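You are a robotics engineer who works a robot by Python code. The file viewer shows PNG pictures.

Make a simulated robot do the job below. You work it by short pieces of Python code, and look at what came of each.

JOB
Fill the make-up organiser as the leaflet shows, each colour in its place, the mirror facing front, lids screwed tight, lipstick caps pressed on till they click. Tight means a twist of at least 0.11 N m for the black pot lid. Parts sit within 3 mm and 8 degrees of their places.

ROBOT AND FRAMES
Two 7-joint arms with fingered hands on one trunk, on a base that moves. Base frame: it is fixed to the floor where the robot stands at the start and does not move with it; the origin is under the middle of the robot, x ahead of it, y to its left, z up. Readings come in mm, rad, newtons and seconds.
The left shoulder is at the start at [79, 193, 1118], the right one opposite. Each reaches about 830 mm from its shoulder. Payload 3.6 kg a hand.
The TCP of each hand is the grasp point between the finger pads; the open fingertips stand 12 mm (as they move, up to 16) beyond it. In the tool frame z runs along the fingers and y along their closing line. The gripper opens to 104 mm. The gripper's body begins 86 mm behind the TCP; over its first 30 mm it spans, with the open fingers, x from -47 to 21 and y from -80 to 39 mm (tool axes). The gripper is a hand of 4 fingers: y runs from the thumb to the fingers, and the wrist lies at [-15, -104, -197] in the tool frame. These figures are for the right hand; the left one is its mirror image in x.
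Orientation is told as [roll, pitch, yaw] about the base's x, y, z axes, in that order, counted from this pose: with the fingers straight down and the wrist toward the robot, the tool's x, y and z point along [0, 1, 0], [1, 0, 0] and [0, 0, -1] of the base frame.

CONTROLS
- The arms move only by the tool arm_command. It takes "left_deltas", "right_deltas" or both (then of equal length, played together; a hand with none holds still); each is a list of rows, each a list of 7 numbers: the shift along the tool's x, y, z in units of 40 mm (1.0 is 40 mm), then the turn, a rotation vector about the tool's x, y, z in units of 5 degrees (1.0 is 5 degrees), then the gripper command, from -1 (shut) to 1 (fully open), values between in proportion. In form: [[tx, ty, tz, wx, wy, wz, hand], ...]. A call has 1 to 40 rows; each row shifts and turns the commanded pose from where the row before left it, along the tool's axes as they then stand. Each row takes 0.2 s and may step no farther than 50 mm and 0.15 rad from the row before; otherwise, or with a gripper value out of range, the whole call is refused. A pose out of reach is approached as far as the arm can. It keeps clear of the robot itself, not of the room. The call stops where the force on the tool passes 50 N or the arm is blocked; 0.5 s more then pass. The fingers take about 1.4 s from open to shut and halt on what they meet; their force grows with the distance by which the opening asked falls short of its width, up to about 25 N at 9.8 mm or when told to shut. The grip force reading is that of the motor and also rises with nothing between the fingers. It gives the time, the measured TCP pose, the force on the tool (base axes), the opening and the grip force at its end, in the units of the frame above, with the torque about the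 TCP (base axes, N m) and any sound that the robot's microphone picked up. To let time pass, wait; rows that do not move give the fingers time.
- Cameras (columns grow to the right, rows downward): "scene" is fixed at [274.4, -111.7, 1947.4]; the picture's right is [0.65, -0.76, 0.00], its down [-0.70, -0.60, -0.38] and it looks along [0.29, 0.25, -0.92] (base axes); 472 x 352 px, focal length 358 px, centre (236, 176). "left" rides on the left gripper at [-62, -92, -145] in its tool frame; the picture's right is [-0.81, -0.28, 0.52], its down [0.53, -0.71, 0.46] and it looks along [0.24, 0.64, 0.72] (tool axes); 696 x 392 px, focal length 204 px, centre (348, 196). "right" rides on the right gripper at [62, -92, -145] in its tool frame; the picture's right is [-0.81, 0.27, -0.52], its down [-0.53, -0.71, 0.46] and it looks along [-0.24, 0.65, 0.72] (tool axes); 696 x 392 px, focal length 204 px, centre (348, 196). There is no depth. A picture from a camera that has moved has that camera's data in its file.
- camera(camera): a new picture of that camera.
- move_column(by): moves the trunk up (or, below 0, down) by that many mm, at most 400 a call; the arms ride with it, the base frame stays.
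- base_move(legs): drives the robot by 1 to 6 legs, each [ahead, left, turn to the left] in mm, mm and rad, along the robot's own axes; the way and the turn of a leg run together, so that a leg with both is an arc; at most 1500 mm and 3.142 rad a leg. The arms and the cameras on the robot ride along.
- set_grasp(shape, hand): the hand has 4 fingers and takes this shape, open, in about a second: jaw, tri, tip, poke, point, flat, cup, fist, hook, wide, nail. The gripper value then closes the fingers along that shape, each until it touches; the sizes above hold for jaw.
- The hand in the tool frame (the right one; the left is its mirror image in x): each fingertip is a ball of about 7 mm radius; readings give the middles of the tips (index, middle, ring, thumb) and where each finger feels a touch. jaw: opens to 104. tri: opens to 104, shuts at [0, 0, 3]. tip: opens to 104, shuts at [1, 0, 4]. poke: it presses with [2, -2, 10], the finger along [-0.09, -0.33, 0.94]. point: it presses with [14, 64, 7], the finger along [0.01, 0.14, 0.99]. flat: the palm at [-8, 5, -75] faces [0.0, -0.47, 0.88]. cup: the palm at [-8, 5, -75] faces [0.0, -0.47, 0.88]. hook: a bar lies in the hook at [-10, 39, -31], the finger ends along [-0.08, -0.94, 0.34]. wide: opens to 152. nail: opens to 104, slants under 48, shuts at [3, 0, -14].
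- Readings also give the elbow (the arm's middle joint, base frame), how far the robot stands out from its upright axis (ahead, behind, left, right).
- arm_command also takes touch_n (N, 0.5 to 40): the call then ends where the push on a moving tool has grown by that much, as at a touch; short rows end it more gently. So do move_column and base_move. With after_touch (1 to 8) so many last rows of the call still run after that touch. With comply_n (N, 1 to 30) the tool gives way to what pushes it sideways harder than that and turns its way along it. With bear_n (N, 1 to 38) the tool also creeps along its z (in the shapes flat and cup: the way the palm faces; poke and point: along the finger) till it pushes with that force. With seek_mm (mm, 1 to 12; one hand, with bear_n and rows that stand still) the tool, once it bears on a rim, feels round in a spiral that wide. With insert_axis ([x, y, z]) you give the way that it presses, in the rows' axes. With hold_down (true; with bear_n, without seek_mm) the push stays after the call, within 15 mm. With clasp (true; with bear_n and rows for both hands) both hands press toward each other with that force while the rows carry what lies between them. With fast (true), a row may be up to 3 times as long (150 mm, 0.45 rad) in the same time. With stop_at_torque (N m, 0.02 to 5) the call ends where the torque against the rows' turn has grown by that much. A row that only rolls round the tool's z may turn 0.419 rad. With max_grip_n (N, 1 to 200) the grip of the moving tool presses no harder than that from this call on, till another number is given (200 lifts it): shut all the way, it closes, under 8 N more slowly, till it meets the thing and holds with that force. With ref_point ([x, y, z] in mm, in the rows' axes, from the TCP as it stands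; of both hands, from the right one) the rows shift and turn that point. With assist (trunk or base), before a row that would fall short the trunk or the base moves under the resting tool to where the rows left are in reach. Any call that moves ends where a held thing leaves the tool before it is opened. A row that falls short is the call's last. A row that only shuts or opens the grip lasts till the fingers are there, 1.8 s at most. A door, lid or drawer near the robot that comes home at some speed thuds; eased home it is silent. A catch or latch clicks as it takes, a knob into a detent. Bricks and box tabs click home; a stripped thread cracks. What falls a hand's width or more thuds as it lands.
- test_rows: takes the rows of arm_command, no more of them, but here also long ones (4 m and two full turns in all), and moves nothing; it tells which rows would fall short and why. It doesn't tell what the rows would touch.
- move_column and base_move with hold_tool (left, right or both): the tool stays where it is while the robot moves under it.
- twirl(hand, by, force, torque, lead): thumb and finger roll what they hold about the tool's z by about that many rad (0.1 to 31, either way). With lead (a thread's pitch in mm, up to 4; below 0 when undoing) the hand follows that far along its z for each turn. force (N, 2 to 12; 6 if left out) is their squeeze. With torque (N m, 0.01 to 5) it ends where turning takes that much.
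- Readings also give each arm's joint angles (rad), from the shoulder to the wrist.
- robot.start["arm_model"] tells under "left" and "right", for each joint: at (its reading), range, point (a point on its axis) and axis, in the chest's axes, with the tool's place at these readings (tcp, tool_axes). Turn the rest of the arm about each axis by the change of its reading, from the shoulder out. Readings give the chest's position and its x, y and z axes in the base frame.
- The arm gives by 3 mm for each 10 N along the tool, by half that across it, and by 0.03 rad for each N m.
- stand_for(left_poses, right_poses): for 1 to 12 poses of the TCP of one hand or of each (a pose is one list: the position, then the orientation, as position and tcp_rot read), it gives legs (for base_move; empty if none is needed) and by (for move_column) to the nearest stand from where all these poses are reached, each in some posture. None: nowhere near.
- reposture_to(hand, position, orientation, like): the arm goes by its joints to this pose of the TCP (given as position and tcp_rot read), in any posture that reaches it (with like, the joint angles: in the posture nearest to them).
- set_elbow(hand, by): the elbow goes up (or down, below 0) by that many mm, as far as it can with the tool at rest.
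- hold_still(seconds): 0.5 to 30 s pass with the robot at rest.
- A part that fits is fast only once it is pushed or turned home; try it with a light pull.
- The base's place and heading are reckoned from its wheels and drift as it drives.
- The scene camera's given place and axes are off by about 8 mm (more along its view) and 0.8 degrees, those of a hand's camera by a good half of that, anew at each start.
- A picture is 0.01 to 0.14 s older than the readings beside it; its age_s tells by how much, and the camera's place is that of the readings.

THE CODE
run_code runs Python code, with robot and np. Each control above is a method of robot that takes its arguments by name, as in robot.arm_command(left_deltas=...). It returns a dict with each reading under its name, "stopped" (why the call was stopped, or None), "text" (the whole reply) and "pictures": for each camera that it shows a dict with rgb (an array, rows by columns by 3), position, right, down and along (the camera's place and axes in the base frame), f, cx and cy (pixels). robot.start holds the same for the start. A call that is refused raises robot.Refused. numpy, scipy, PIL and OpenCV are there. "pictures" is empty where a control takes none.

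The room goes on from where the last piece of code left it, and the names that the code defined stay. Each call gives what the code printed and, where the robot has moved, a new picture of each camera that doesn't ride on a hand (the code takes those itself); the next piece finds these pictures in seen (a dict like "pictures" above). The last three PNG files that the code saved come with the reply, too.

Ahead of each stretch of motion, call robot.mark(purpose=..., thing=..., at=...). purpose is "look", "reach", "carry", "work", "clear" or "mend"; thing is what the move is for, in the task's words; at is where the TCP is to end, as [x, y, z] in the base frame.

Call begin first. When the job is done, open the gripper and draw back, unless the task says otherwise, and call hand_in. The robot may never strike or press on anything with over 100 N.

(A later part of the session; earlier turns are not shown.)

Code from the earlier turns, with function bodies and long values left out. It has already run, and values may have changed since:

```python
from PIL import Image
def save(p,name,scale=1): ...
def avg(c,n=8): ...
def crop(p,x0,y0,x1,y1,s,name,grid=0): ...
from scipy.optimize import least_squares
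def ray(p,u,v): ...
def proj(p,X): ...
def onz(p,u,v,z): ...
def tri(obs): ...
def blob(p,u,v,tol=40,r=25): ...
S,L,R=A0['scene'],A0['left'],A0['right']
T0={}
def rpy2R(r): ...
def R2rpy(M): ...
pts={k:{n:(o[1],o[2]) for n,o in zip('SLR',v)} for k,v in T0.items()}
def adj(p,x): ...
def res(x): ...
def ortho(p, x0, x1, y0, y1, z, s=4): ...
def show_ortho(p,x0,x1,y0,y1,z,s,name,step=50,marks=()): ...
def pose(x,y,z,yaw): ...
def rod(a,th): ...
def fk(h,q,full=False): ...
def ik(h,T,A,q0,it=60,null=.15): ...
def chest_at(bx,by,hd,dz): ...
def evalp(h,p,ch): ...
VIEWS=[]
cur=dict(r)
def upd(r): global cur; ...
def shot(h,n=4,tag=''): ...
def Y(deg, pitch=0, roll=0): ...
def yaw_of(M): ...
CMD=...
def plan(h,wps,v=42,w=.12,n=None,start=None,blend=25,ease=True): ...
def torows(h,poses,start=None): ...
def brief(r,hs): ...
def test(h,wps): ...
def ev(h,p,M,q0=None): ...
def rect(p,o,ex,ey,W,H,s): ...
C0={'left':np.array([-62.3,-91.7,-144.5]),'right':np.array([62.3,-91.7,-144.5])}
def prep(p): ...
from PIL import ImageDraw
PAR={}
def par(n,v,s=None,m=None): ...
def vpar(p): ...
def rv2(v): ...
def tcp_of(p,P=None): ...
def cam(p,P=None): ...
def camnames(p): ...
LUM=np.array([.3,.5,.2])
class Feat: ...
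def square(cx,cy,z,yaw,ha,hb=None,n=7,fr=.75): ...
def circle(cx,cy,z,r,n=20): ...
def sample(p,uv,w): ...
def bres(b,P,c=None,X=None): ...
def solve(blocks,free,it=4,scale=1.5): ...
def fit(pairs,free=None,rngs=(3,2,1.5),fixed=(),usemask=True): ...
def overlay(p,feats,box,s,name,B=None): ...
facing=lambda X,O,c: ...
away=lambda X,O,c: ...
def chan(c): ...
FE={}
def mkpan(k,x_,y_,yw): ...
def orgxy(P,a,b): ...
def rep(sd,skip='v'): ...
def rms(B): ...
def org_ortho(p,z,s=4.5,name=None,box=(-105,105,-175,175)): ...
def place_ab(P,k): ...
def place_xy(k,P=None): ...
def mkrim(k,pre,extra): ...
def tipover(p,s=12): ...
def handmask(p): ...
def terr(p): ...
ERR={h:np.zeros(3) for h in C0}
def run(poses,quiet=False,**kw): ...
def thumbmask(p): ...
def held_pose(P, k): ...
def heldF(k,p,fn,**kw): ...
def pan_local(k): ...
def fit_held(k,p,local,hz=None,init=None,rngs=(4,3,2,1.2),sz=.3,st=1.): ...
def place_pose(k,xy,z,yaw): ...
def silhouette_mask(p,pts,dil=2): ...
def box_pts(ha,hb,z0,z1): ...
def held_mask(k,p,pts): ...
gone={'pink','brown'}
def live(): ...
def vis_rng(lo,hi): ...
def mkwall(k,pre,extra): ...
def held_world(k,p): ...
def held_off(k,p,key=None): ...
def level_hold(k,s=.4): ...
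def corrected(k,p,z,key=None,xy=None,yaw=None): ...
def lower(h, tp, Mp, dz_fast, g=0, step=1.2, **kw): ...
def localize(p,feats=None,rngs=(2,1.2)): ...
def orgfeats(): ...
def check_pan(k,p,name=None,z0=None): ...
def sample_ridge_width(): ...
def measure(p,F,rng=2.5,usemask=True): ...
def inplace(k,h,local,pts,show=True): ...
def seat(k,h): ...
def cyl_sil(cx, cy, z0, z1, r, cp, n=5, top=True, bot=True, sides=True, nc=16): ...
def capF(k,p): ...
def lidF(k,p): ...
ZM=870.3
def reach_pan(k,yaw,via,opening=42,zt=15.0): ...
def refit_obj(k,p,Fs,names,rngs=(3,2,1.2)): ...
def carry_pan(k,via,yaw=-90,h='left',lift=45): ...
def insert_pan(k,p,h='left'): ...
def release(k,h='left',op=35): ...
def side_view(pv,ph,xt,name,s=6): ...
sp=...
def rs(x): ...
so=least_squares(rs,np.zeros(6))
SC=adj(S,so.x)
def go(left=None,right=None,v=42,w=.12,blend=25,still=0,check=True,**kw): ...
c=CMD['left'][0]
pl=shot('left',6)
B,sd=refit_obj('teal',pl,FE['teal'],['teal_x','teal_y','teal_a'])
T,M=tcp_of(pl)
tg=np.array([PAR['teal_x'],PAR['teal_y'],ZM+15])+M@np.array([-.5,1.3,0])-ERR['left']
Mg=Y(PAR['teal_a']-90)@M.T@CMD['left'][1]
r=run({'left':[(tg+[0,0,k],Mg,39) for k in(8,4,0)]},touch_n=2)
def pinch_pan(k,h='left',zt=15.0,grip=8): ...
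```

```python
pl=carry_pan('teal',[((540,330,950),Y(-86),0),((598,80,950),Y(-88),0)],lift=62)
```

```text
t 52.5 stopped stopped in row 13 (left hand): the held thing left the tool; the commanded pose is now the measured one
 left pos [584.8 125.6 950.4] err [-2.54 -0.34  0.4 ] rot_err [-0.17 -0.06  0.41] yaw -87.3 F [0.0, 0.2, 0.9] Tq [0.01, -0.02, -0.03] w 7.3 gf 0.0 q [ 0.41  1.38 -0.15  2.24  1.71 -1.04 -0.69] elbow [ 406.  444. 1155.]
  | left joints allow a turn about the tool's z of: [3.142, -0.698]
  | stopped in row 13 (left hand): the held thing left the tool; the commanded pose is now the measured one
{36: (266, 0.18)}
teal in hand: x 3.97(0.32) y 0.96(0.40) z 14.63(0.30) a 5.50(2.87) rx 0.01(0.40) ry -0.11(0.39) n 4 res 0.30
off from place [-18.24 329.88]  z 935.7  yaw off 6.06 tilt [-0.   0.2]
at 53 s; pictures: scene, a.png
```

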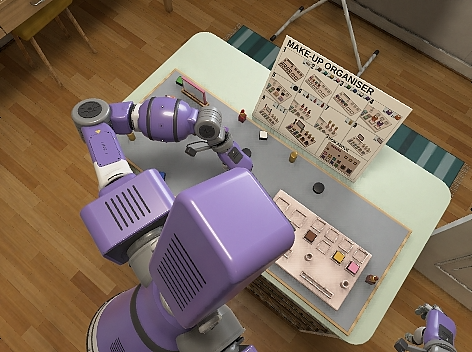

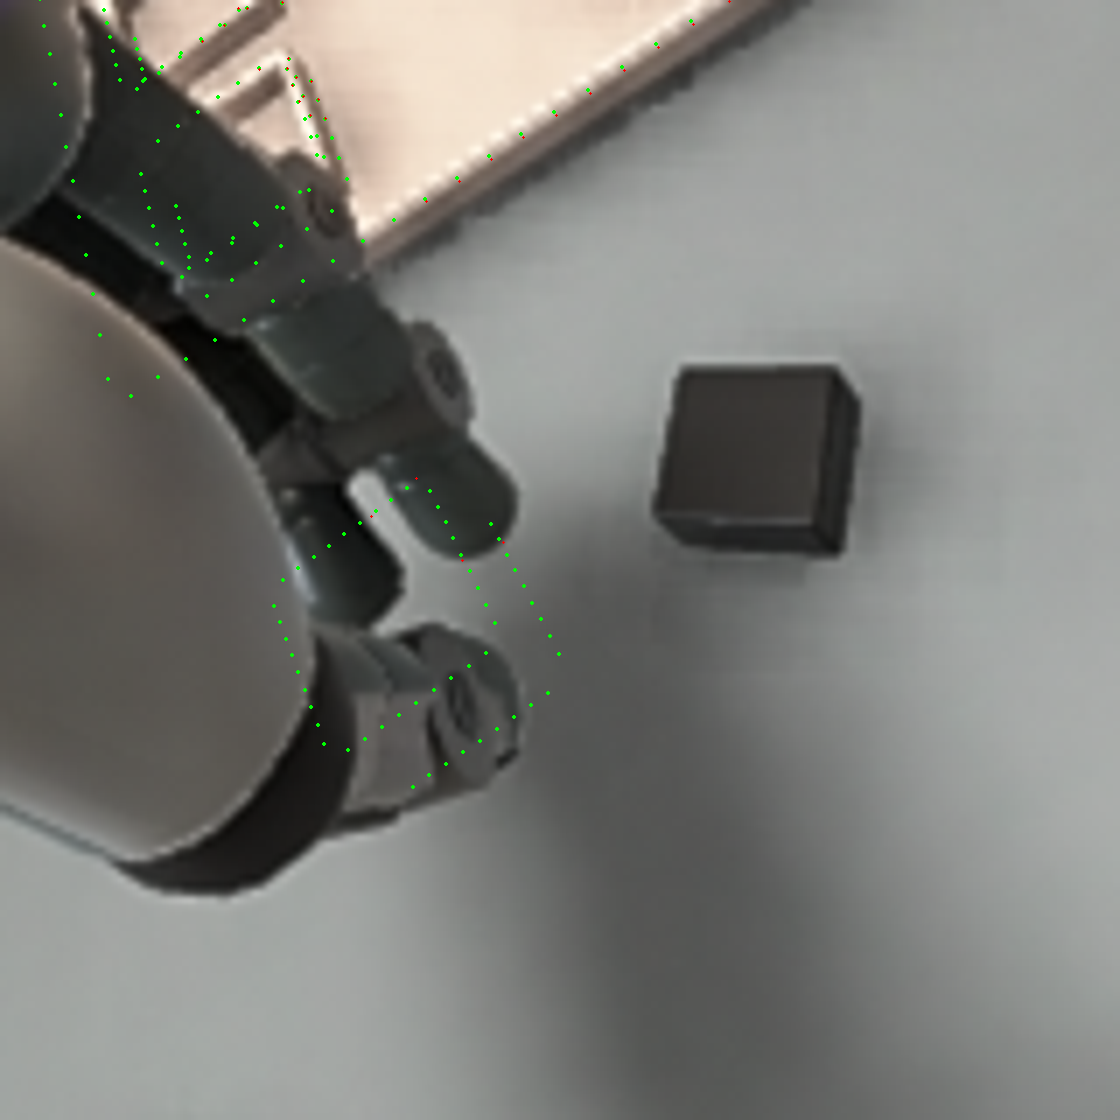

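```python
T,M=tcp_of(pl);CMD['left']=[np.array(T),M.copy(),7.];print(T,yaw_of(M))
pl.pop('xmask',None);c=cam(pl)
cs=np.array([onz(c,290+u/7,150+v/7,884.2) for u,v in((680,368),(835,366),(815,523),(655,517))]);print(cs,cs.mean(0),np.degrees(np.arctan2(*(cs[1]-cs[0])[1::-1])),np.linalg.norm(cs-np.roll(cs,1,0),axis=1))
def box_sil(ha,hb,z0,z1,cpl,n=6):
    # outline of a box (local frame) seen from cpl (local frame)
    X=[];Tn=[];O=[];h=np.array([ha,hb,(z1-z0)/2]);c0=np.array([0,0,(z0+z1)/2]);E=np.eye(3);q=cpl-c0
    for i in range(3):
        j,k=(i+1)%3,(i+2)%3
        for sj in(-1,1):
            for sk in(-1,1):
                if (sj*q[j]>h[j])!=(sk*q[k]>h[k]):
                    for t in np.linspace(-.7,.7,max(2,int(n*h[i]/h.max()))):
                        P_=c0+E[i]*h[i]*t+E[j]*h[j]*sj+E[k]*h[k]*sk;o=np.cross(E[i],cpl-P_);o/=np.linalg.norm(o);o*=np.sign(o@(E[j]*sj+E[k]*sk))
                        X.append(P_);Tn.append(E[i]);O.append(o)
    return np.array(X),np.array(Tn),np.array(O)
def boxF(k,p,ha,hb,z1,w,z0=0,**kw):
    cp=cam(p)['position'];Z=rod([0,0,1],np.radians(PAR[k+'_a']));L_=box_sil(ha,hb,z0,z1,Z.T@(cp-[PAR[k+'_x'],PAR[k+'_y'],ZM]))
    def f(P):
        Z=rod([0,0,1],np.radians(P[k+'_a']));return np.array([P[k+'_x'],P[k+'_y'],ZM])+L_[0]@Z.T,L_[1]@Z.T,L_[2]@Z.T
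    return Feat(k,[k+'_x',k+'_y',k+'_a'],f,w,**kw)
par('tl_x',cs.mean(0)[0]);par('tl_y',cs.mean(0)[1]);par('tl_a',np.degrees(np.arctan2(*(cs[1]-cs[0])[1::-1]))%90)
F=boxF('tl',pl,13.7,13.7,14,-LUM,minc=15);B,sd=refit_obj('tl',pl,[F],F.names);rep(sd)
overlay(pl,[F],(360,180,440,250),10,'a.png',B)
ps=shot('scene',6);crop(ps,95,60,300,200,7,'b.png')
for yw in range(-270,91,90):
    for pt in(-50,-45,0,45,50):
        q,e,m,j,el=ev('left',(PAR['tl_x'],PAR['tl_y'],882),Y(PAR['tl_a']+yw,pt));print('%.0f'%(PAR['tl_a']+yw),pt,q,'%.0f %.2f j%d'%(e,m,j),el.round())
```

```text
[585.11 126.59 950.34] -87.35663204232524
[[554.87  72.72 884.2 ]
 [532.6   86.63 884.2 ]
 [546.44 108.88 884.2 ]
 [568.75  95.35 884.2 ]] [550.67  90.89 884.2 ] 148.00730052520572 [26.55 26.26 26.2  26.1 ]
tl_x 550.85(0.15)  tl_y 90.89(0.17)  tl_a 57.44(0.97)
-213 -50 [ 0.42 -0.4  -0.15  1.76 -1.63 -2.01  2.7 ] 116 0.00 j2 [294.  31. 935.]
-213 -45 [ 0.43 -0.4  -0.13  1.8  -1.61 -2.01  2.62] 131 0.00 j2 [299.  30. 936.]
-213 0 [-0.59  2.57  0.18  2.02  2.7  -0.74  3.  ] 161 0.00 j2 [ 568.  259. 1341.]
-213 45 [-0.96  2.4   0.58  1.63  2.63 -1.35  2.79] 0 0.17 j2 [ 580.  291. 1245.]
-213 50 [-1.01  2.38  0.61  1.58  2.66 -1.41  2.71] 0 0.14 j1 [ 578.  295. 1233.]
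-123 -50 [ 1.45  0.74 -1.46  1.35  2.14 -1.77 -0.99] 0 0.24 j6 [ 554.  288. 1098.]
-123 -45 [ 1.43  0.79 -1.41  1.44  2.1  -1.72 -1.  ] 0 0.29 j6 [ 548.  302. 1100.]
-123 0 [ 0.74  1.07 -0.58  2.08  1.66 -1.38 -1.19] 0 0.43 j4 [ 439.  397. 1073.]
-123 45 [-0.15  0.6   0.29  2.33  1.45 -1.19 -2.  ] 0 0.18 j4 [237. 366. 991.]
-123 50 [-0.19  0.52  0.33  2.32  1.48 -1.17 -2.14] 0 0.19 j4 [217. 352. 984.]
-33 -50 [ 0.    0.58  0.3   2.06  1.56 -1.23 -0.04] 0 0.45 j4 [269. 351. 973.]
-33 -45 [-0.01  0.59  0.3   2.12  1.48 -1.22 -0.01] 0 0.39 j4 [268. 355. 976.]
-33 0 [ 0.04  0.57 -0.01  2.51  0.46 -1.43  0.22] 41 0.00 j4 [276. 341. 965.]
-33 45 [ 0.04  0.29 -0.6   2.5  -0.81 -1.5  -0.1 ] 0 0.01 j4 [231. 255. 928.]
-33 50 [ 0.02  0.27 -0.63  2.46 -0.93 -1.47 -0.11] 0 0.06 j4 [223. 249. 928.]
57 -50 [-0.39  0.06 -0.26  2.51 -0.87 -0.95  1.97] 0 0.00 j4 [103. 224. 981.]
57 -45 [-0.32  0.09 -0.3   2.51 -0.83 -1.11  1.87] 19 0.00 j4 [121. 228. 969.]
57 0 [ 0.22 -0.3  -0.25  2.38 -1.06 -1.89  0.89] 0 0.10 j2 [245.  71. 925.]
57 45 [ 2.01  0.33 -2.25  1.77  1.74 -1.84  2.39] 0 0.17 j6 [ 609.  160. 1212.]
57 50 [ 1.99  0.29 -2.27  1.69  1.79 -1.87  2.3 ] 0 0.14 j6 [ 608.  148. 1206.]
147 -50 [ 0.42 -0.4  -0.15  1.76 -1.63 -2.01  2.7 ] 116 0.00 j2 [294.  31. 935.]
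147 -45 [ 0.43 -0.4  -0.13  1.8  -1.61 -2.01  2.62] 131 0.00 j2 [299.  30. 936.]
147 0 [-0.59  2.57  0.18  2.02  2.7  -0.74  3.  ] 161 0.00 j2 [ 568.  259. 1341.]
147 45 [-0.96  2.4   0.58  1.63  2.63 -1.35  2.79] 0 0.17 j2 [ 580.  291. 1245.]
147 50 [-1.01  2.38  0.61  1.58  2.66 -1.41  2.71] 0 0.14 j1 [ 578.  295. 1233.]
at 53 s; pictures: a.png, b.png
```

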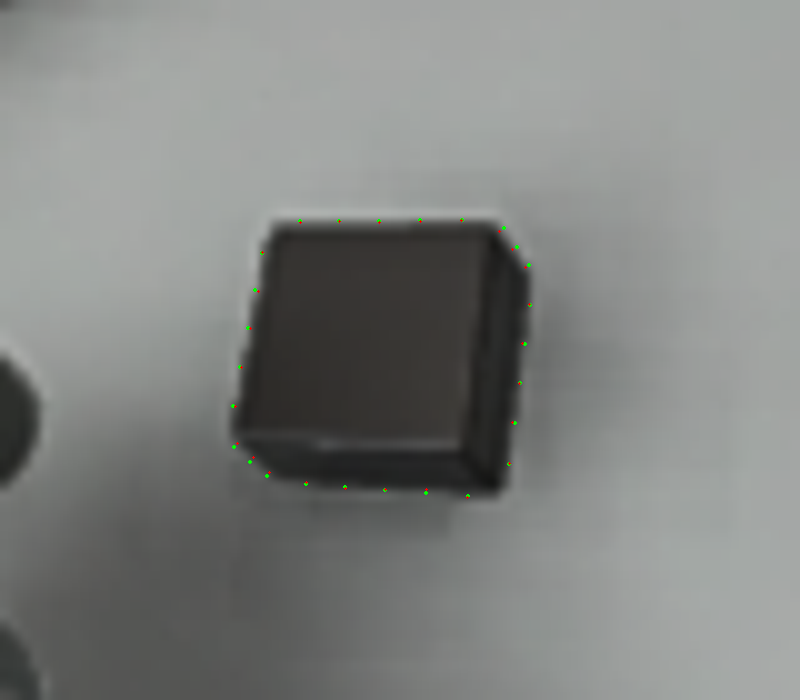

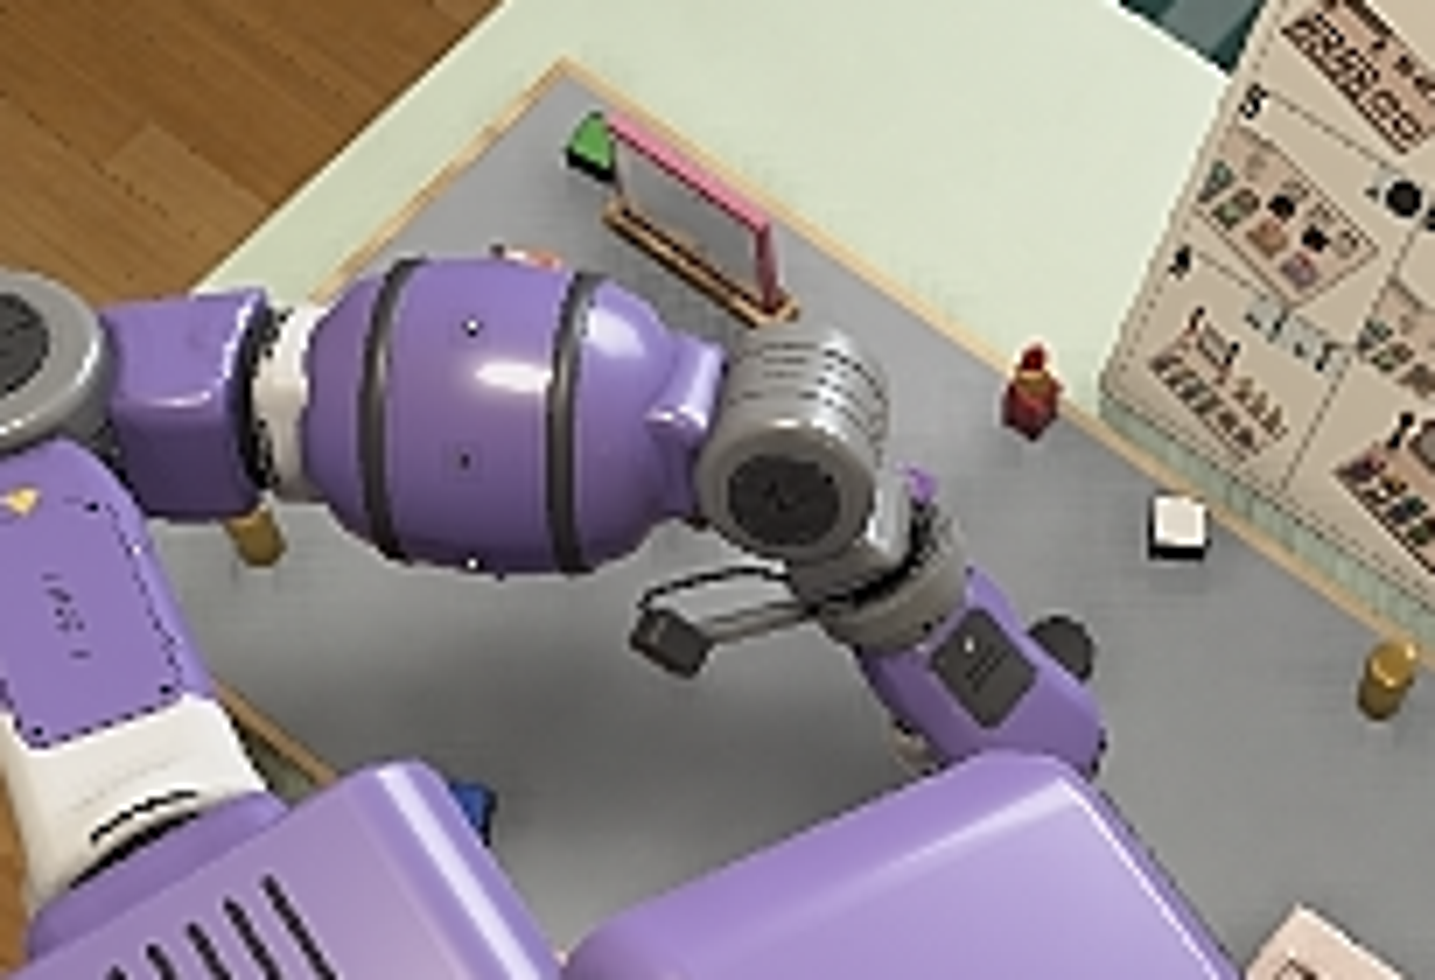

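```python
yw=PAR['tl_a']-180;Mg=Y(yw,-45);cpt=np.array([PAR['tl_x'],PAR['tl_y'],ZM+10.5])
robot.mark(purpose='mend',thing='teal pan, upside down',at=list(cpt))
r=upd(robot.set_grasp(shape='tip',hand='left'));CMD['left'][2]=104;print(r['left_fingertips'])
tg=cpt-Mg@np.array([0,-1,3.7])
r=go(left=[(tg+[8,0,34],Mg,46)])
pl=shot('left',6);vpar(pl);print(cur['left_fingertips'])
F=boxF('tl',pl,13.7,13.7,14,-LUM,minc=15);B,sd=refit_obj('tl',pl,[F],F.names);rep(sd)
overlay(pl,[F],(250,150,450,330),6,'a.png',B)
```

```text
[[-1.4, 55.3, 2.6], [8.2, -4.3, -44.8], [24.5, -6.5, -55.5], [0.8, -58.4, 1.9]]
t 56.0 stopped None
 left pos [561.8  87.5 915.7] err [ 1.28 -1.14 -1.72] rot_err [0.08 0.33 0.12] yaw -122.4 F [0.4, -0.1, 0.1] Tq [0.03, 0.0, 0.03] w 49.0 gf 0.9 q [ 1.25  0.73 -1.    1.47  1.97 -1.94 -0.84] elbow [ 533.  292. 1067.]
  | left joints allow a turn about the tool's z of: [1.222, -4.189]
[[-0.4, 29.6, 4.2], [9.1, -4.6, -47.2], [24.5, -6.5, -55.5], [-0.4, -34.3, 3.0]]
tl_x 551.58(0.16)  tl_y 90.78(0.16)  tl_a 58.14(1.02)
at 56 s; pictures: scene, a.png
```

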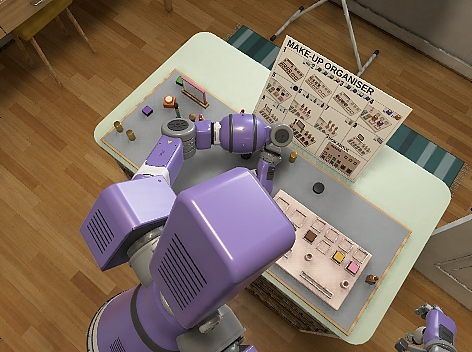

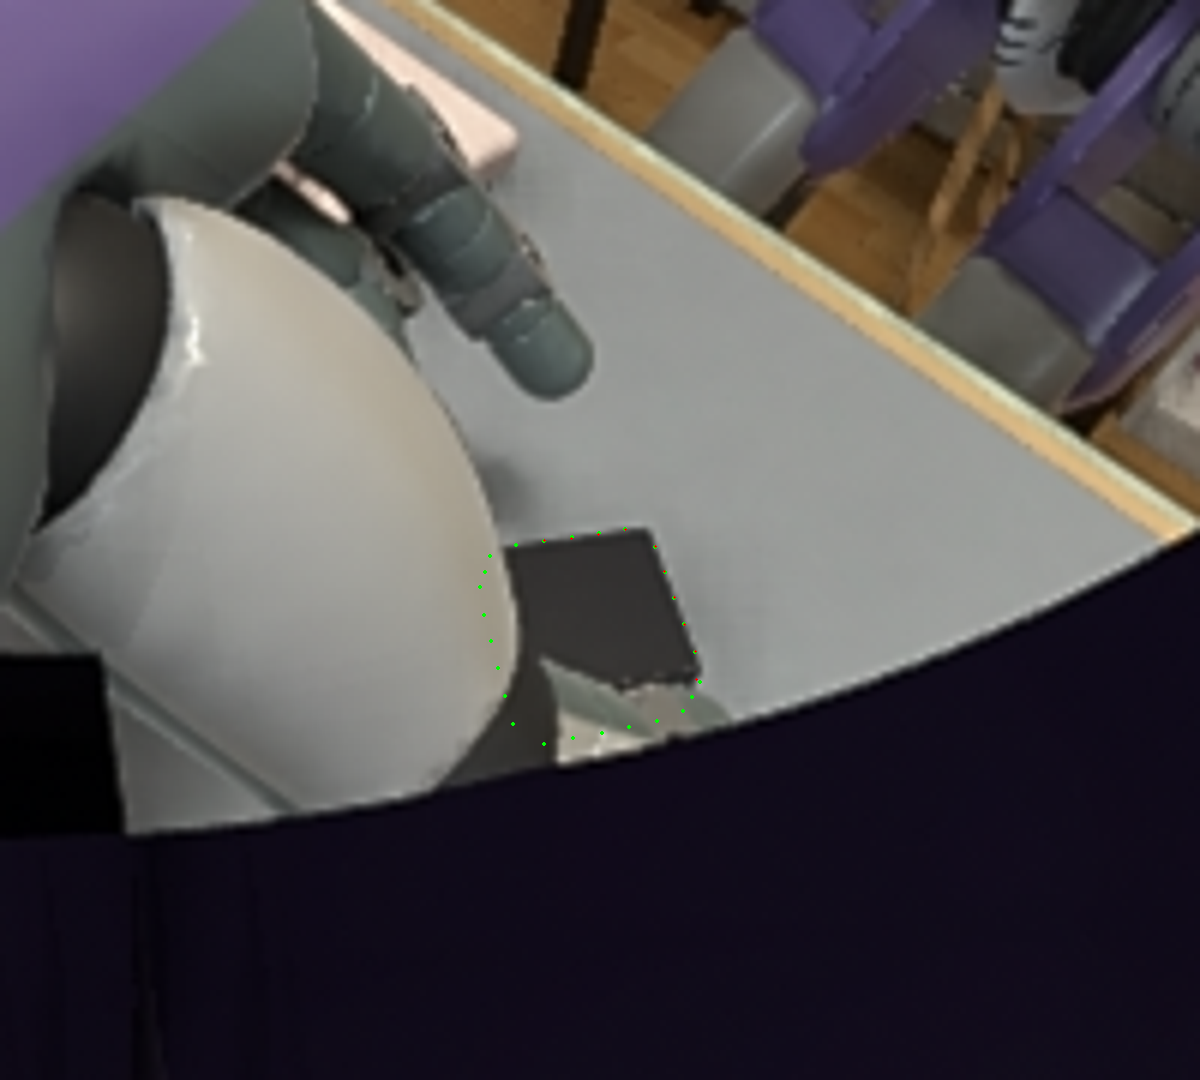

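```python
T,M=tcp_of(pl);ERR['left']=T-CMD['left'][0]
cpt=np.array([551.2,90.85,ZM+10.3]);CT=np.array([-.3,-1.8,3.7])
tg=cpt-Mg@CT-ERR['left'];Mc=Mg@M.T@CMD['left'][1]
r=go(left=[(tg+[0,0,7],Mc,42)],v=14,quiet=True)
r=run({'left':[(tg+[0,0,k],Mc,42) for k in(4.5,3,1.5,0)]},touch_n=2)
print(cur['left_fingertips'])
pl=shot('left',6);vpar(pl);T,M=tcp_of(pl);print('contact point',T+M@CT-cpt)
overlay(pl,[boxF('tl',pl,13.7,13.7,14,-LUM,minc=15)],(280,170,420,300),8,'a.png')
```

```text
t 58.4 stopped None
 left pos [551.1  87.6 884.1] err [-1.27 -1.21  0.05] rot_err [ 0.2  -0.17  0.35] yaw -122.3 F [0.1, 0.5, 0.0] Tq [-0.03, 0.02, 0.04] w 41.9 gf 0.0 q [ 1.28  0.76 -1.16  1.45  1.98 -1.82 -0.93] elbow [ 536.  301. 1072.]
  | left joints allow a turn about the tool's z of: [1.396, -4.189]
[[0.3, 27.3, 4.2], [8.9, -3.0, -46.7], [24.8, -7.4, -55.3], [-0.4, -28.8, 3.5]]
contact point [-0.82  0.11  1.14]
at 58 s; pictures: scene, a.png
```

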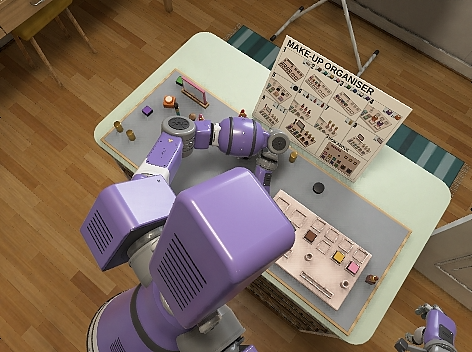

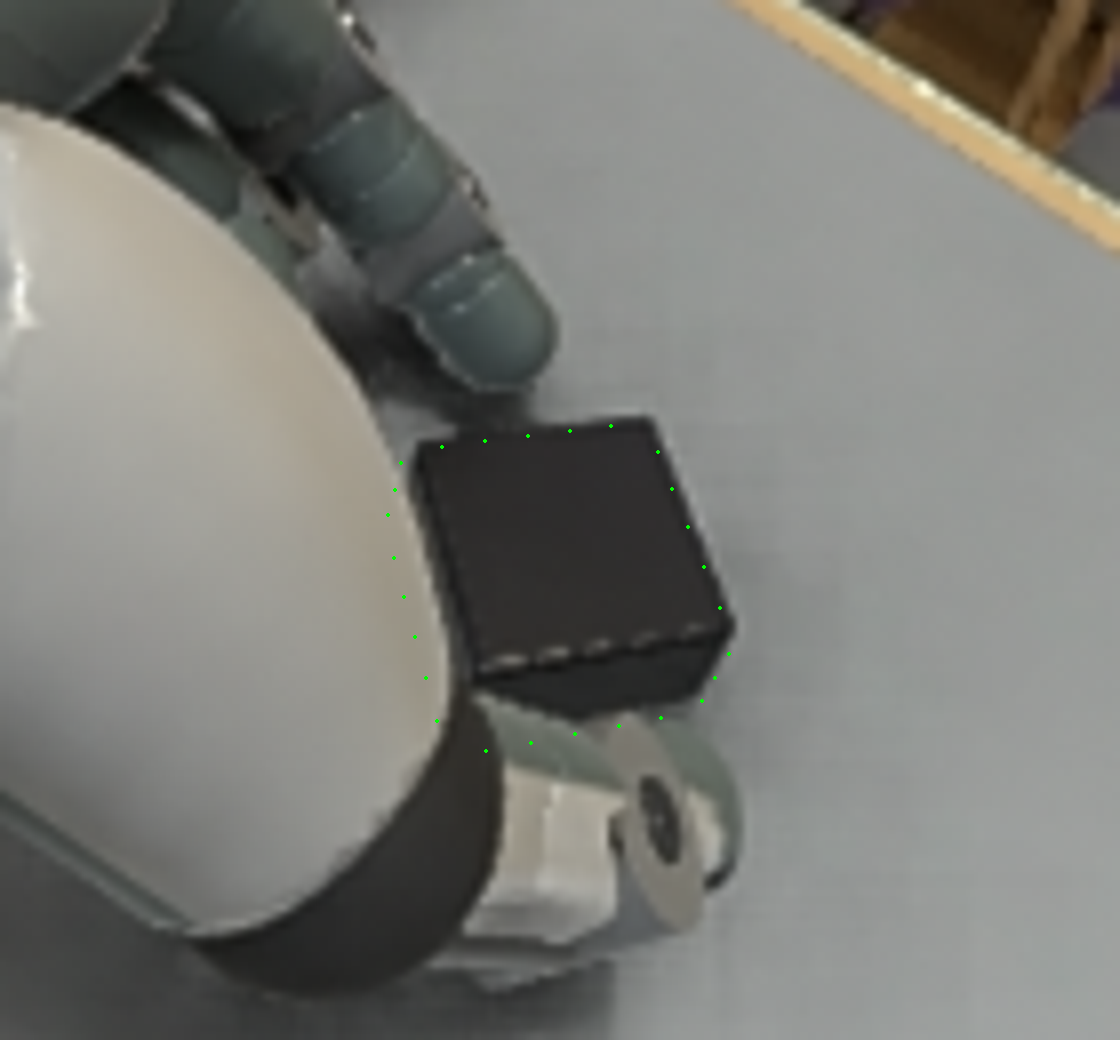

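```python
c=CMD['left'];q=c[0]+[.8,0,0]
r=run({'left':[(q-[0,0,k],c[1],37) for k in(.7,1.4,2.1)]},touch_n=2)
c=CMD['left'];r=run({'left':[(c[0],c[1],0)]},max_grip_n=6)
print(cur['left_fingertips'])
pl=shot('left',6);vpar(pl);T,M=tcp_of(pl)
tc=[t for t in r['left_touch'] if t];cm=T+M@np.mean(tc,0);print('contact',cm-[551.2,90.85,ZM])
F=boxF('tl',pl,13.7,13.7,14,-LUM,minc=15);B,sd=refit_obj('tl',pl,[F],F.names);rep(sd)
overlay(pl,[F],(280,170,420,300),8,'a.png',B)
```

```text
t 59.4 stopped None
 left pos [553.8  88.6 881.1] err [ 0.63 -0.21 -0.85] rot_err [ 0.2  -0.17  0.35] yaw -122.3 F [-1.0, 0.9, -0.1] Tq [0.02, -0.04, -0.03] w 36.5 gf 0.1 q [ 1.28  0.75 -1.17  1.44  1.97 -1.82 -0.94] elbow [ 535.  298. 1074.]
  | left_touch: [-, -, -, [5.2, -27.8, 12.0]]
  | left joints allow a turn about the tool's z of: [1.396, -4.189]
t 60.7 stopped None
 left pos [553.7  88.6 881.2] err [ 0.53 -0.21 -0.75] rot_err [ 0.2  -0.17  0.35] yaw -122.3 F [-0.1, 0.1, 0.6] Tq [0.01, 0.04, -0.02] w 22.6 gf 3.6 q [ 1.28  0.75 -1.17  1.44  1.97 -1.82 -0.94] elbow [ 535.  298. 1074.]
  | left_mean force: [0.17, -0.04, 0.36]
  | left_touch: [[-0.3, 15.2, 4.3], -, -, [0.8, -13.5, 2.5]]
  | right_mean force: [0.23, 0.17, 0.27]
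  | left joints allow a turn about the tool's z of: [1.396, -4.189]
[[-0.2, 18.5, 3.0], [7.5, -3.8, -51.3], [24.7, -7.5, -60.3], [0.1, -19.9, 2.5]]
contact [-0.37 -1.66  8.37]
tl_x 550.36(0.14)  tl_y 90.38(0.12)  tl_a 57.56(0.83)
at 61 s; pictures: scene, a.png
```

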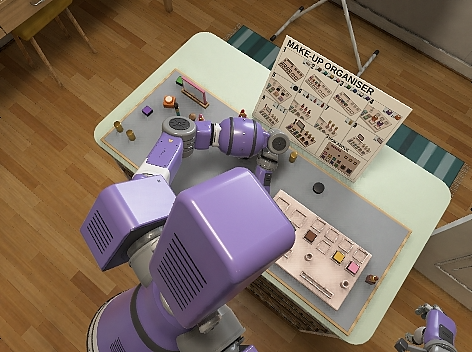

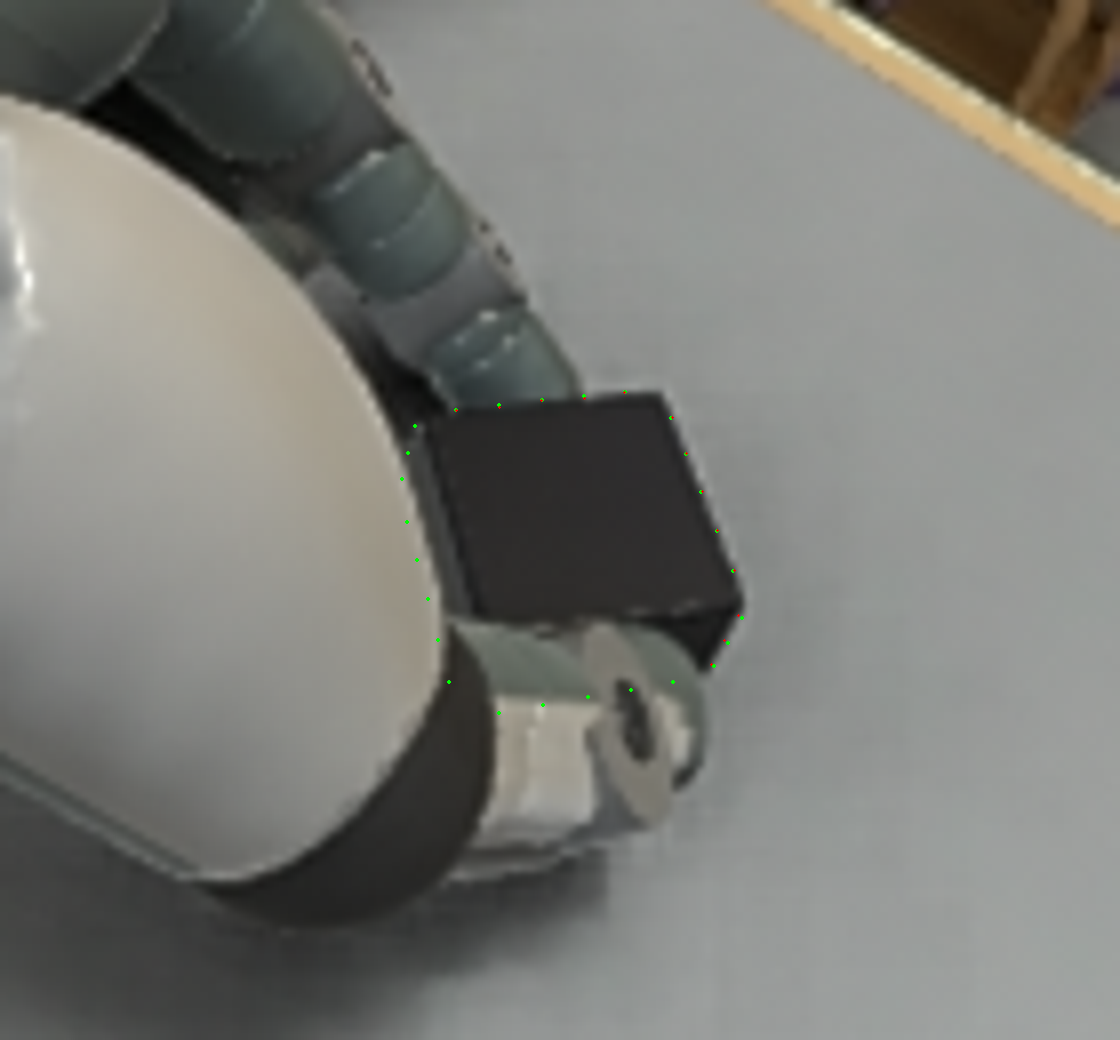

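```python
def camclear(h,q):
    T,A,ps,ax=fk(h,q,True);c=T+A@C0[h];a,b=ps[3],ps[5];t=np.clip((c-a)@(b-a)/((b-a)@(b-a)),0,1);return np.linalg.norm(c-a-t*(b-a))
print('now',camclear('left',cur['left_joint angles']))
for xy in((551,91),(600,90),(608,-204)):
  for yw in(-122,-105,-88,-70):
    s=''
    for pt in(-45,45):
        q,e,m,j,el=ev('left',xy+(887,),Y(yw,pt));s+=' | %d e%.0f m%.2f j%d cam %.0f %s'%(pt,e,m,j,camclear('left',q),el.round())
    print(xy,yw,s)
```

```text
now 33.102490440146525
(551, 91) -122  | -45 e0 m0.29 j6 cam 38 [ 547.  304. 1101.] | 45 e0 m0.16 j4 cam 88 [237. 366. 991.]
(551, 91) -105  | -45 e0 m0.37 j6 cam 52 [ 511.  340. 1079.] | 45 e0 m0.03 j4 cam 88 [190. 329. 978.]
(551, 91) -88  | -45 e0 m0.48 j6 cam 67 [ 464.  368. 1056.] | 45 e52 m0.00 j4 cam 89 [154. 294. 974.]
(551, 91) -70  | -45 e0 m0.60 j6 cam 80 [ 406.  386. 1033.] | 45 e96 m0.00 j4 cam 91 [135. 264. 972.]
(600, 90) -122  | -45 e0 m0.20 j6 cam 26 [ 568.  269. 1109.] | 45 e0 m0.30 j4 cam 87 [288. 366. 984.]
(600, 90) -105  | -45 e0 m0.30 j6 cam 42 [ 539.  308. 1089.] | 45 e0 m0.16 j4 cam 86 [245. 333. 964.]
(600, 90) -88  | -45 e0 m0.41 j6 cam 59 [ 499.  341. 1064.] | 45 e0 m0.04 j4 cam 87 [213. 296. 950.]
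(600, 90) -70  | -45 e0 m0.55 j6 cam 76 [ 446.  366. 1037.] | 45 e16 m0.00 j4 cam 88 [198. 264. 941.]
(608, -204) -122  | -45 e46 m0.09 j4 cam 24 [ 536.  -18. 1128.] | 45 e0 m0.54 j4 cam 85 [419. 187. 934.]
(608, -204) -105  | -45 e5 m0.22 j2 cam 43 [ 547.   13. 1107.] | 45 e0 m0.48 j4 cam 86 [391. 168. 922.]
(608, -204) -88  | -45 e0 m0.52 j2 cam 76 [ 549.  108. 1044.] | 45 e0 m0.49 j2 cam 89 [381. 143. 920.]
(608, -204) -70  | -45 e0 m0.64 j2 cam 92 [ 518.  158. 1000.] | 45 e0 m0.39 j2 cam 92 [385. 109. 925.]
at 61 s; pictures: none, as the robot has not moved
```

```python
def swing(cen_w,T,M,yw,p0,p1,zlift,xy1,z1):
    cl=M.T@(cen_w-T);e=T-CMD['left'][0];E=M.T@CMD['left'][1];ps_=[]
    def pose_(c,pt):
        Mx=M@rod([0,1,0],np.radians(pt-p0));return (c-Mx@cl-e,Mx@E,0)
    for z in(.35,.75): ps_.append(pose_(cen_w+[0,0,z*(zlift-cen_w[2])],p0))
    N=15
    for i in range(1,N+1):
        u=i/N;s=.75*u+.25*(1-np.cos(np.pi*u))/2
        ps_.append(pose_(np.array([cen_w[0]+(xy1[0]-cen_w[0])*s,cen_w[1]+(xy1[1]-cen_w[1])*s,zlift]),p0+(p1-p0)*s))
    ps_.append(pose_(np.array([xy1[0],xy1[1],z1]),p1))
    t=robot.test_rows(left_deltas=torows('left',ps_))['text'];assert 'every row' in t,t
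    return run({'left':ps_}),cl
cen=np.array([PAR['tl_x'],PAR['tl_y'],ZM+7.1])
robot.mark(purpose='mend',thing='teal pan, turned onto its side',at=[556,91,888])
r,cl=swing(cen,T,M,yw,-45,45,ZM+21,(558,91),ZM+18.5)
pl=shot('left',6);vpar(pl);T,M=tcp_of(pl);print('centre',T+M@cl-[0,0,ZM])
def standF(p,cen,Rb):
    L_=box_sil(13.7,13.7,-7,7,Rb.T@(cam(p)['position']-cen));return Feat('x',[],lambda P:(cen+L_[0]@Rb.T,L_[1]@Rb.T,L_[2]@Rb.T))
Rb=rod([0,0,1],np.radians(yw+90))@rod([0,1,0],np.pi/2)
overlay(pl,[standF(pl,T+M@cl,Rb)],(280,170,420,300),8,'a.png')
```

```text
t 64.7 stopped None
 left pos [556.3  91.3 891.9] err [ 1.5  -1.94 -0.82] rot_err [0.32 0.14 0.03] yaw -122.6 F [-0.4, -1.3, -0.9] Tq [-0.01, 0.01, -0.03] w 23.1 gf 2.8 q [ 0.73  1.61 -1.12  2.35  2.17 -0.16 -2.35] elbow [ 395.  457. 1210.]
  | left_touch: [[0.1, 14.1, 3.6], -, -, [0.2, -14.0, 3.1]]
  | left joints allow a turn about the tool's z of: [0.0, 0.0]
centre [558.58  90.27  18.58]
at 65 s; pictures: scene, a.png
```

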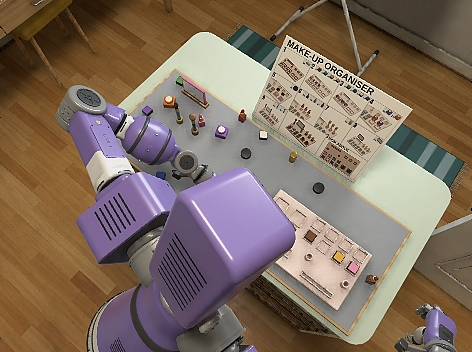

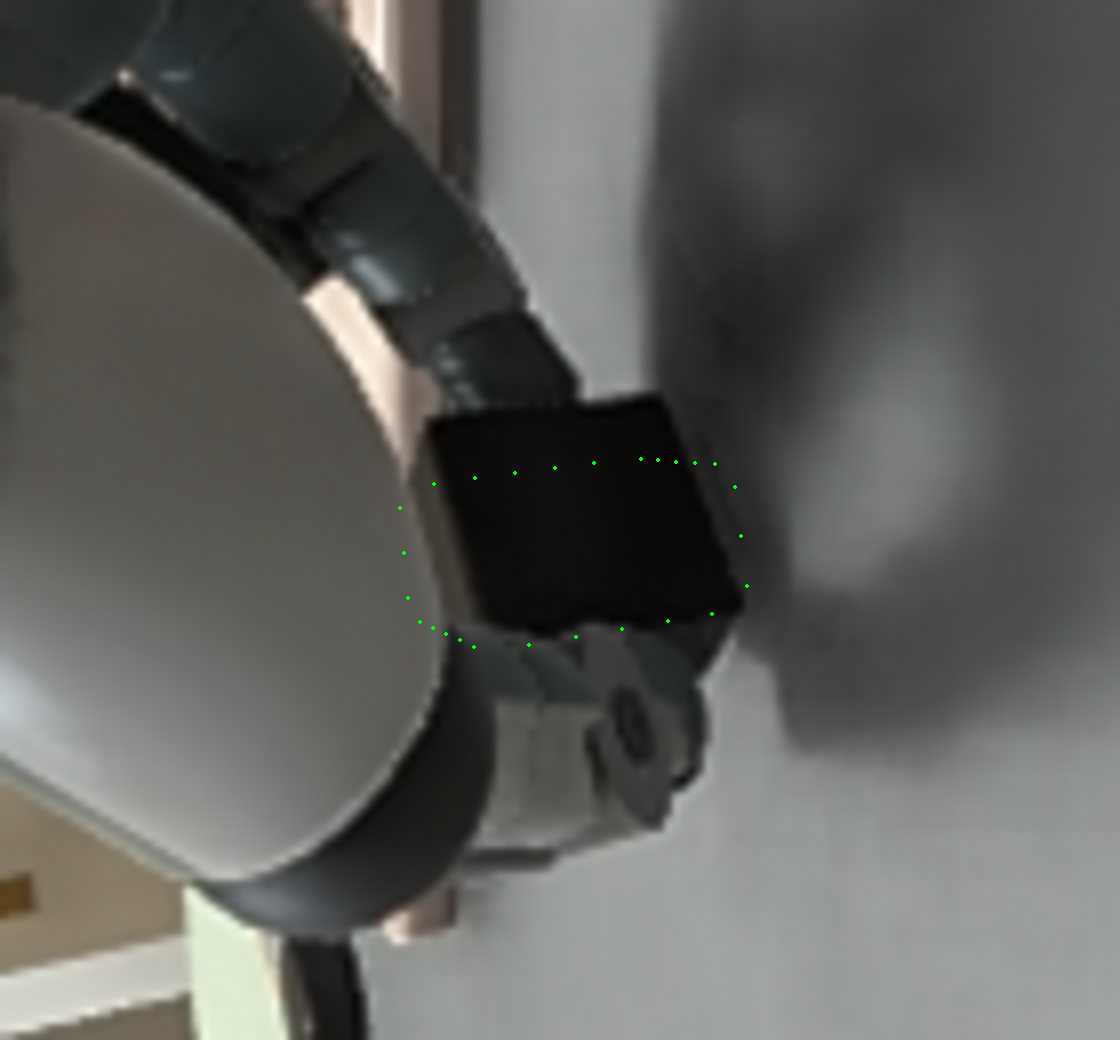

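```python
yw=-122.5;c=CMD['left'];ERR['left']=T-c[0]
r=run({'left':[(c[0]-[0,0,k],c[1],0) for k in(1.5,3,4,4.8,5.5)]},touch_n=1.8)
c=CMD['left'];r=run({'left':[(c[0],c[1],42)]},quiet=True)
pl=shot('left',6);vpar(pl);T,M=tcp_of(pl);cen=T+M@cl;print('centre',cen-[0,0,ZM])
par('ts_x',cen[0]);par('ts_y',cen[1]);par('ts_a',yw+90)
F=boxF('ts',pl,6.8,13.7,27.7,-LUM,minc=10);B,sd=refit_obj('ts',pl,[F],F.names);rep(sd)
overlay(pl,[F],(280,170,420,300),8,'a.png',B)
```

```text
t 66.0 stopped None
 left pos [555.4  92.8 886.8] err [ 0.6  -0.44 -0.42] rot_err [ 0.28  0.17 -0.03] yaw -122.7 F [-1.0, 0.3, 0.8] Tq [-0.04, 0.02, -0.01] w 23.1 gf 2.8 q [ 0.72  1.59 -1.13  2.34  2.18 -0.15 -2.37] elbow [ 396.  458. 1207.]
  | left_touch: [[-0.3, 14.5, 3.9], -, -, [0.1, -13.8, 3.1]]
  | left joints allow a turn about the tool's z of: [0.0, 0.0]
centre [558.55  90.18  13.45]
ts_x 558.80(0.16)  ts_y 90.52(0.27)  ts_a -28.59(1.63)
at 68 s; pictures: scene, a.png
```

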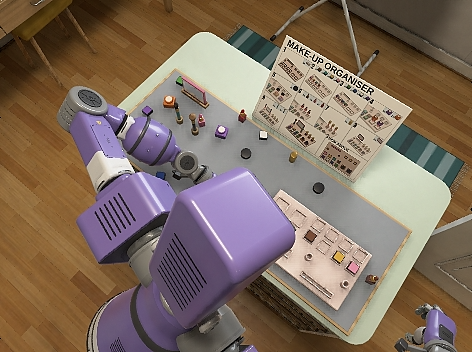

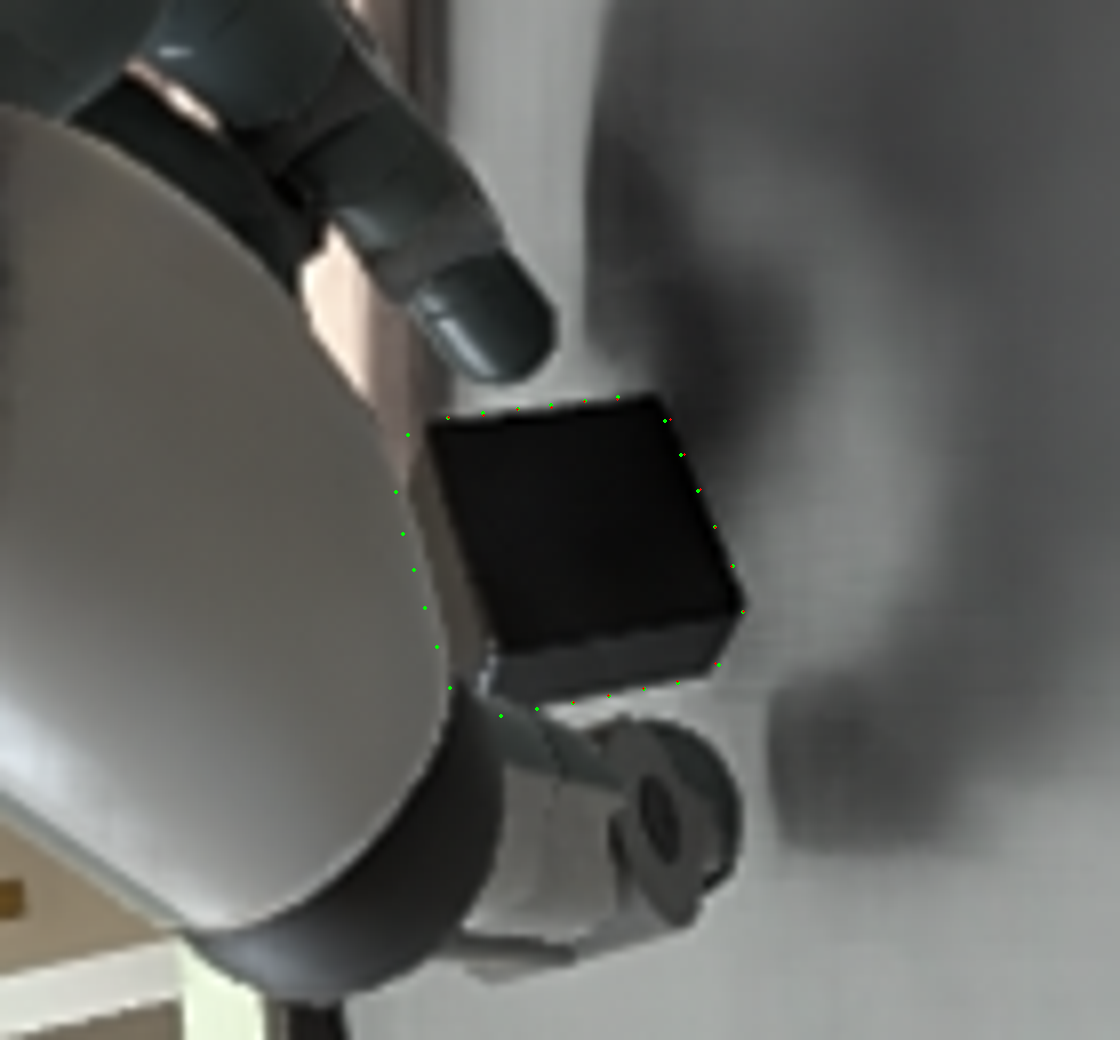

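```python
yw=-121.5;x0=np.array([np.cos(np.radians(yw+90)),np.sin(np.radians(yw+90)),0])
cen=np.array([558.7,90.3,ZM+14]);cpt=cen+2.6*x0;CT=np.array([0,-.3,3.5])
c=CMD['left'];e=T-c[0];E=M.T@c[1];ps_=[];N=14;c0=T+M@CT
for i in range(1,N+1):
    u=i/N;s=.75*u+.25*(1-np.cos(np.pi*u))/2;Mx=Y(yw,45-90*s);cc=c0+(cpt-c0)*s+[0,0,3*np.sin(np.pi*s)]
    ps_.append((cc-Mx@CT-e,Mx@E,44))
t=robot.test_rows(left_deltas=torows('left',ps_))['text'];assert 'every row' in t,t
r=run({'left':ps_})
pl=shot('left',6);vpar(pl);T,M=tcp_of(pl);print('contact pt - target',T+M@CT-cpt)
overlay(pl,[boxF('ts',pl,6.8,13.7,27.7,-LUM,minc=10)],(280,170,420,300),8,'a.png')
```

```text
t 71.0 stopped None
 left pos [564.   87.5 885.8] err [ 1.66 -0.82 -1.19] rot_err [0.4  0.26 0.01] yaw -121.4 F [0.3, -0.3, 0.6] Tq [0.01, 0.0, -0.01] w 42.6 gf 0.0 q [ 1.28  0.73 -1.14  1.39  1.97 -1.85 -0.93] elbow [ 537.  294. 1069.]
  | left joints allow a turn about the tool's z of: [1.047, -4.189]
contact pt - target [ 0.32  0.12 -0.79]
at 71 s; pictures: scene, a.png
```

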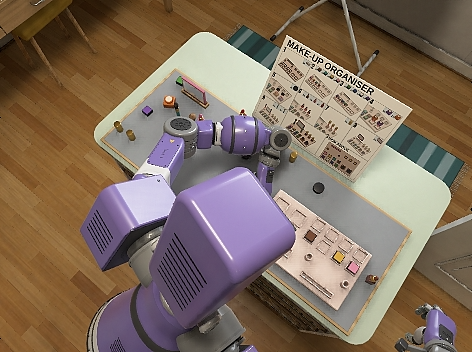

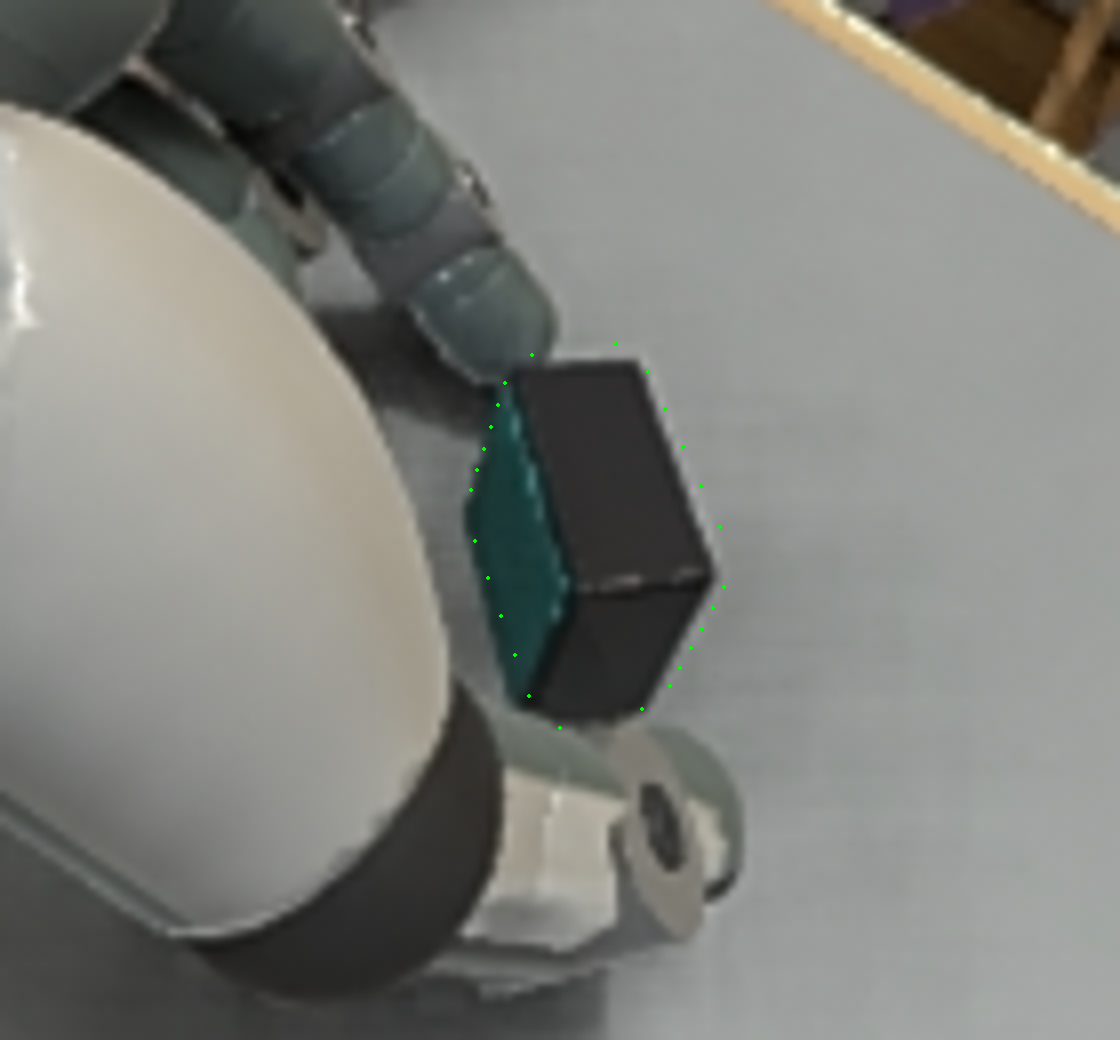

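```python
F=boxF('ts',pl,6.8,13.7,27.7,-LUM,minc=10);B,sd=refit_obj('ts',pl,[F],F.names);rep(sd)
c=CMD['left'];r=run({'left':[(c[0],c[1],0)]},max_grip_n=6)
pl=shot('left',6);vpar(pl);T,M=tcp_of(pl);F=boxF('ts',pl,6.8,13.7,27.7,-LUM,minc=10);B,sd=refit_obj('ts',pl,[F],F.names);rep(sd)
cen=np.array([PAR['ts_x'],PAR['ts_y'],ZM+14]);tc=[t for t in r['left_touch'] if t];print('contact off centre',(T+M@np.mean(tc,0)-cen)@x0)
assert len(tc)==2 and r['left_grip_width']>20
robot.mark(purpose='mend',thing='teal pan, turned colour up',at=[566,88,882])
r,cl=swing(cen,T,M,yw,-45,45,ZM+20,(566,88),ZM+12)
pl=shot('left',6);vpar(pl);T,M=tcp_of(pl);print('centre',T+M@cl-[0,0,ZM]);ERR['left']=T-CMD['left'][0]
overlay(pl,[standF(pl,T+M@cl,rod([0,0,1],np.radians(yw+90)))],(280,170,420,300),8,'a.png')
```

```text
ts_x 560.49(0.20)  ts_y 90.38(0.15)  ts_a -34.10(0.71)
t 72.5 stopped None
 left pos [564.   87.6 885.6] err [ 1.66 -0.72 -1.39] rot_err [0.33 0.03 0.01] yaw -121.4 F [0.2, -0.1, 0.3] Tq [0.0, -0.01, -0.02] w 21.5 gf 6.2 q [ 1.28  0.74 -1.14  1.4   1.97 -1.85 -0.93] elbow [ 538.  292. 1072.]
  | left_mean force: [-0.07, 0.02, 0.2]
  | left_touch: [[-0.1, 13.0, 4.0], -, -, [0.2, -15.3, 2.9]]
  | right_mean force: [-0.39, 0.01, -0.19]
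  | left joints allow a turn about the tool's z of: [1.047, -4.189]
ts_x 560.44(0.18)  ts_y 90.69(0.16)  ts_a -31.81(0.75)
contact off centre 1.5317408383623676
t 76.7 stopped None
 left pos [563.5  86.6 885.5] err [ 0.76 -2.16 -1.34] rot_err [ 0.08  0.04 -0.03] yaw -121.6 F [0.3, -0.2, -0.1] Tq [0.0, 0.01, 0.05] w 21.0 gf 5.5 q [ 0.66  1.57 -1.04  2.33  2.04 -0.16 -2.2 ] elbow [ 399.  459. 1196.]
  | left_touch: [[0.4, 12.9, 4.0], -, -, [-0.2, -15.3, 2.7]]
  | left joints allow a turn about the tool's z of: [1.396, 0.0]
centre [565.1   86.75  11.95]
at 77 s; pictures: scene, a.png
```

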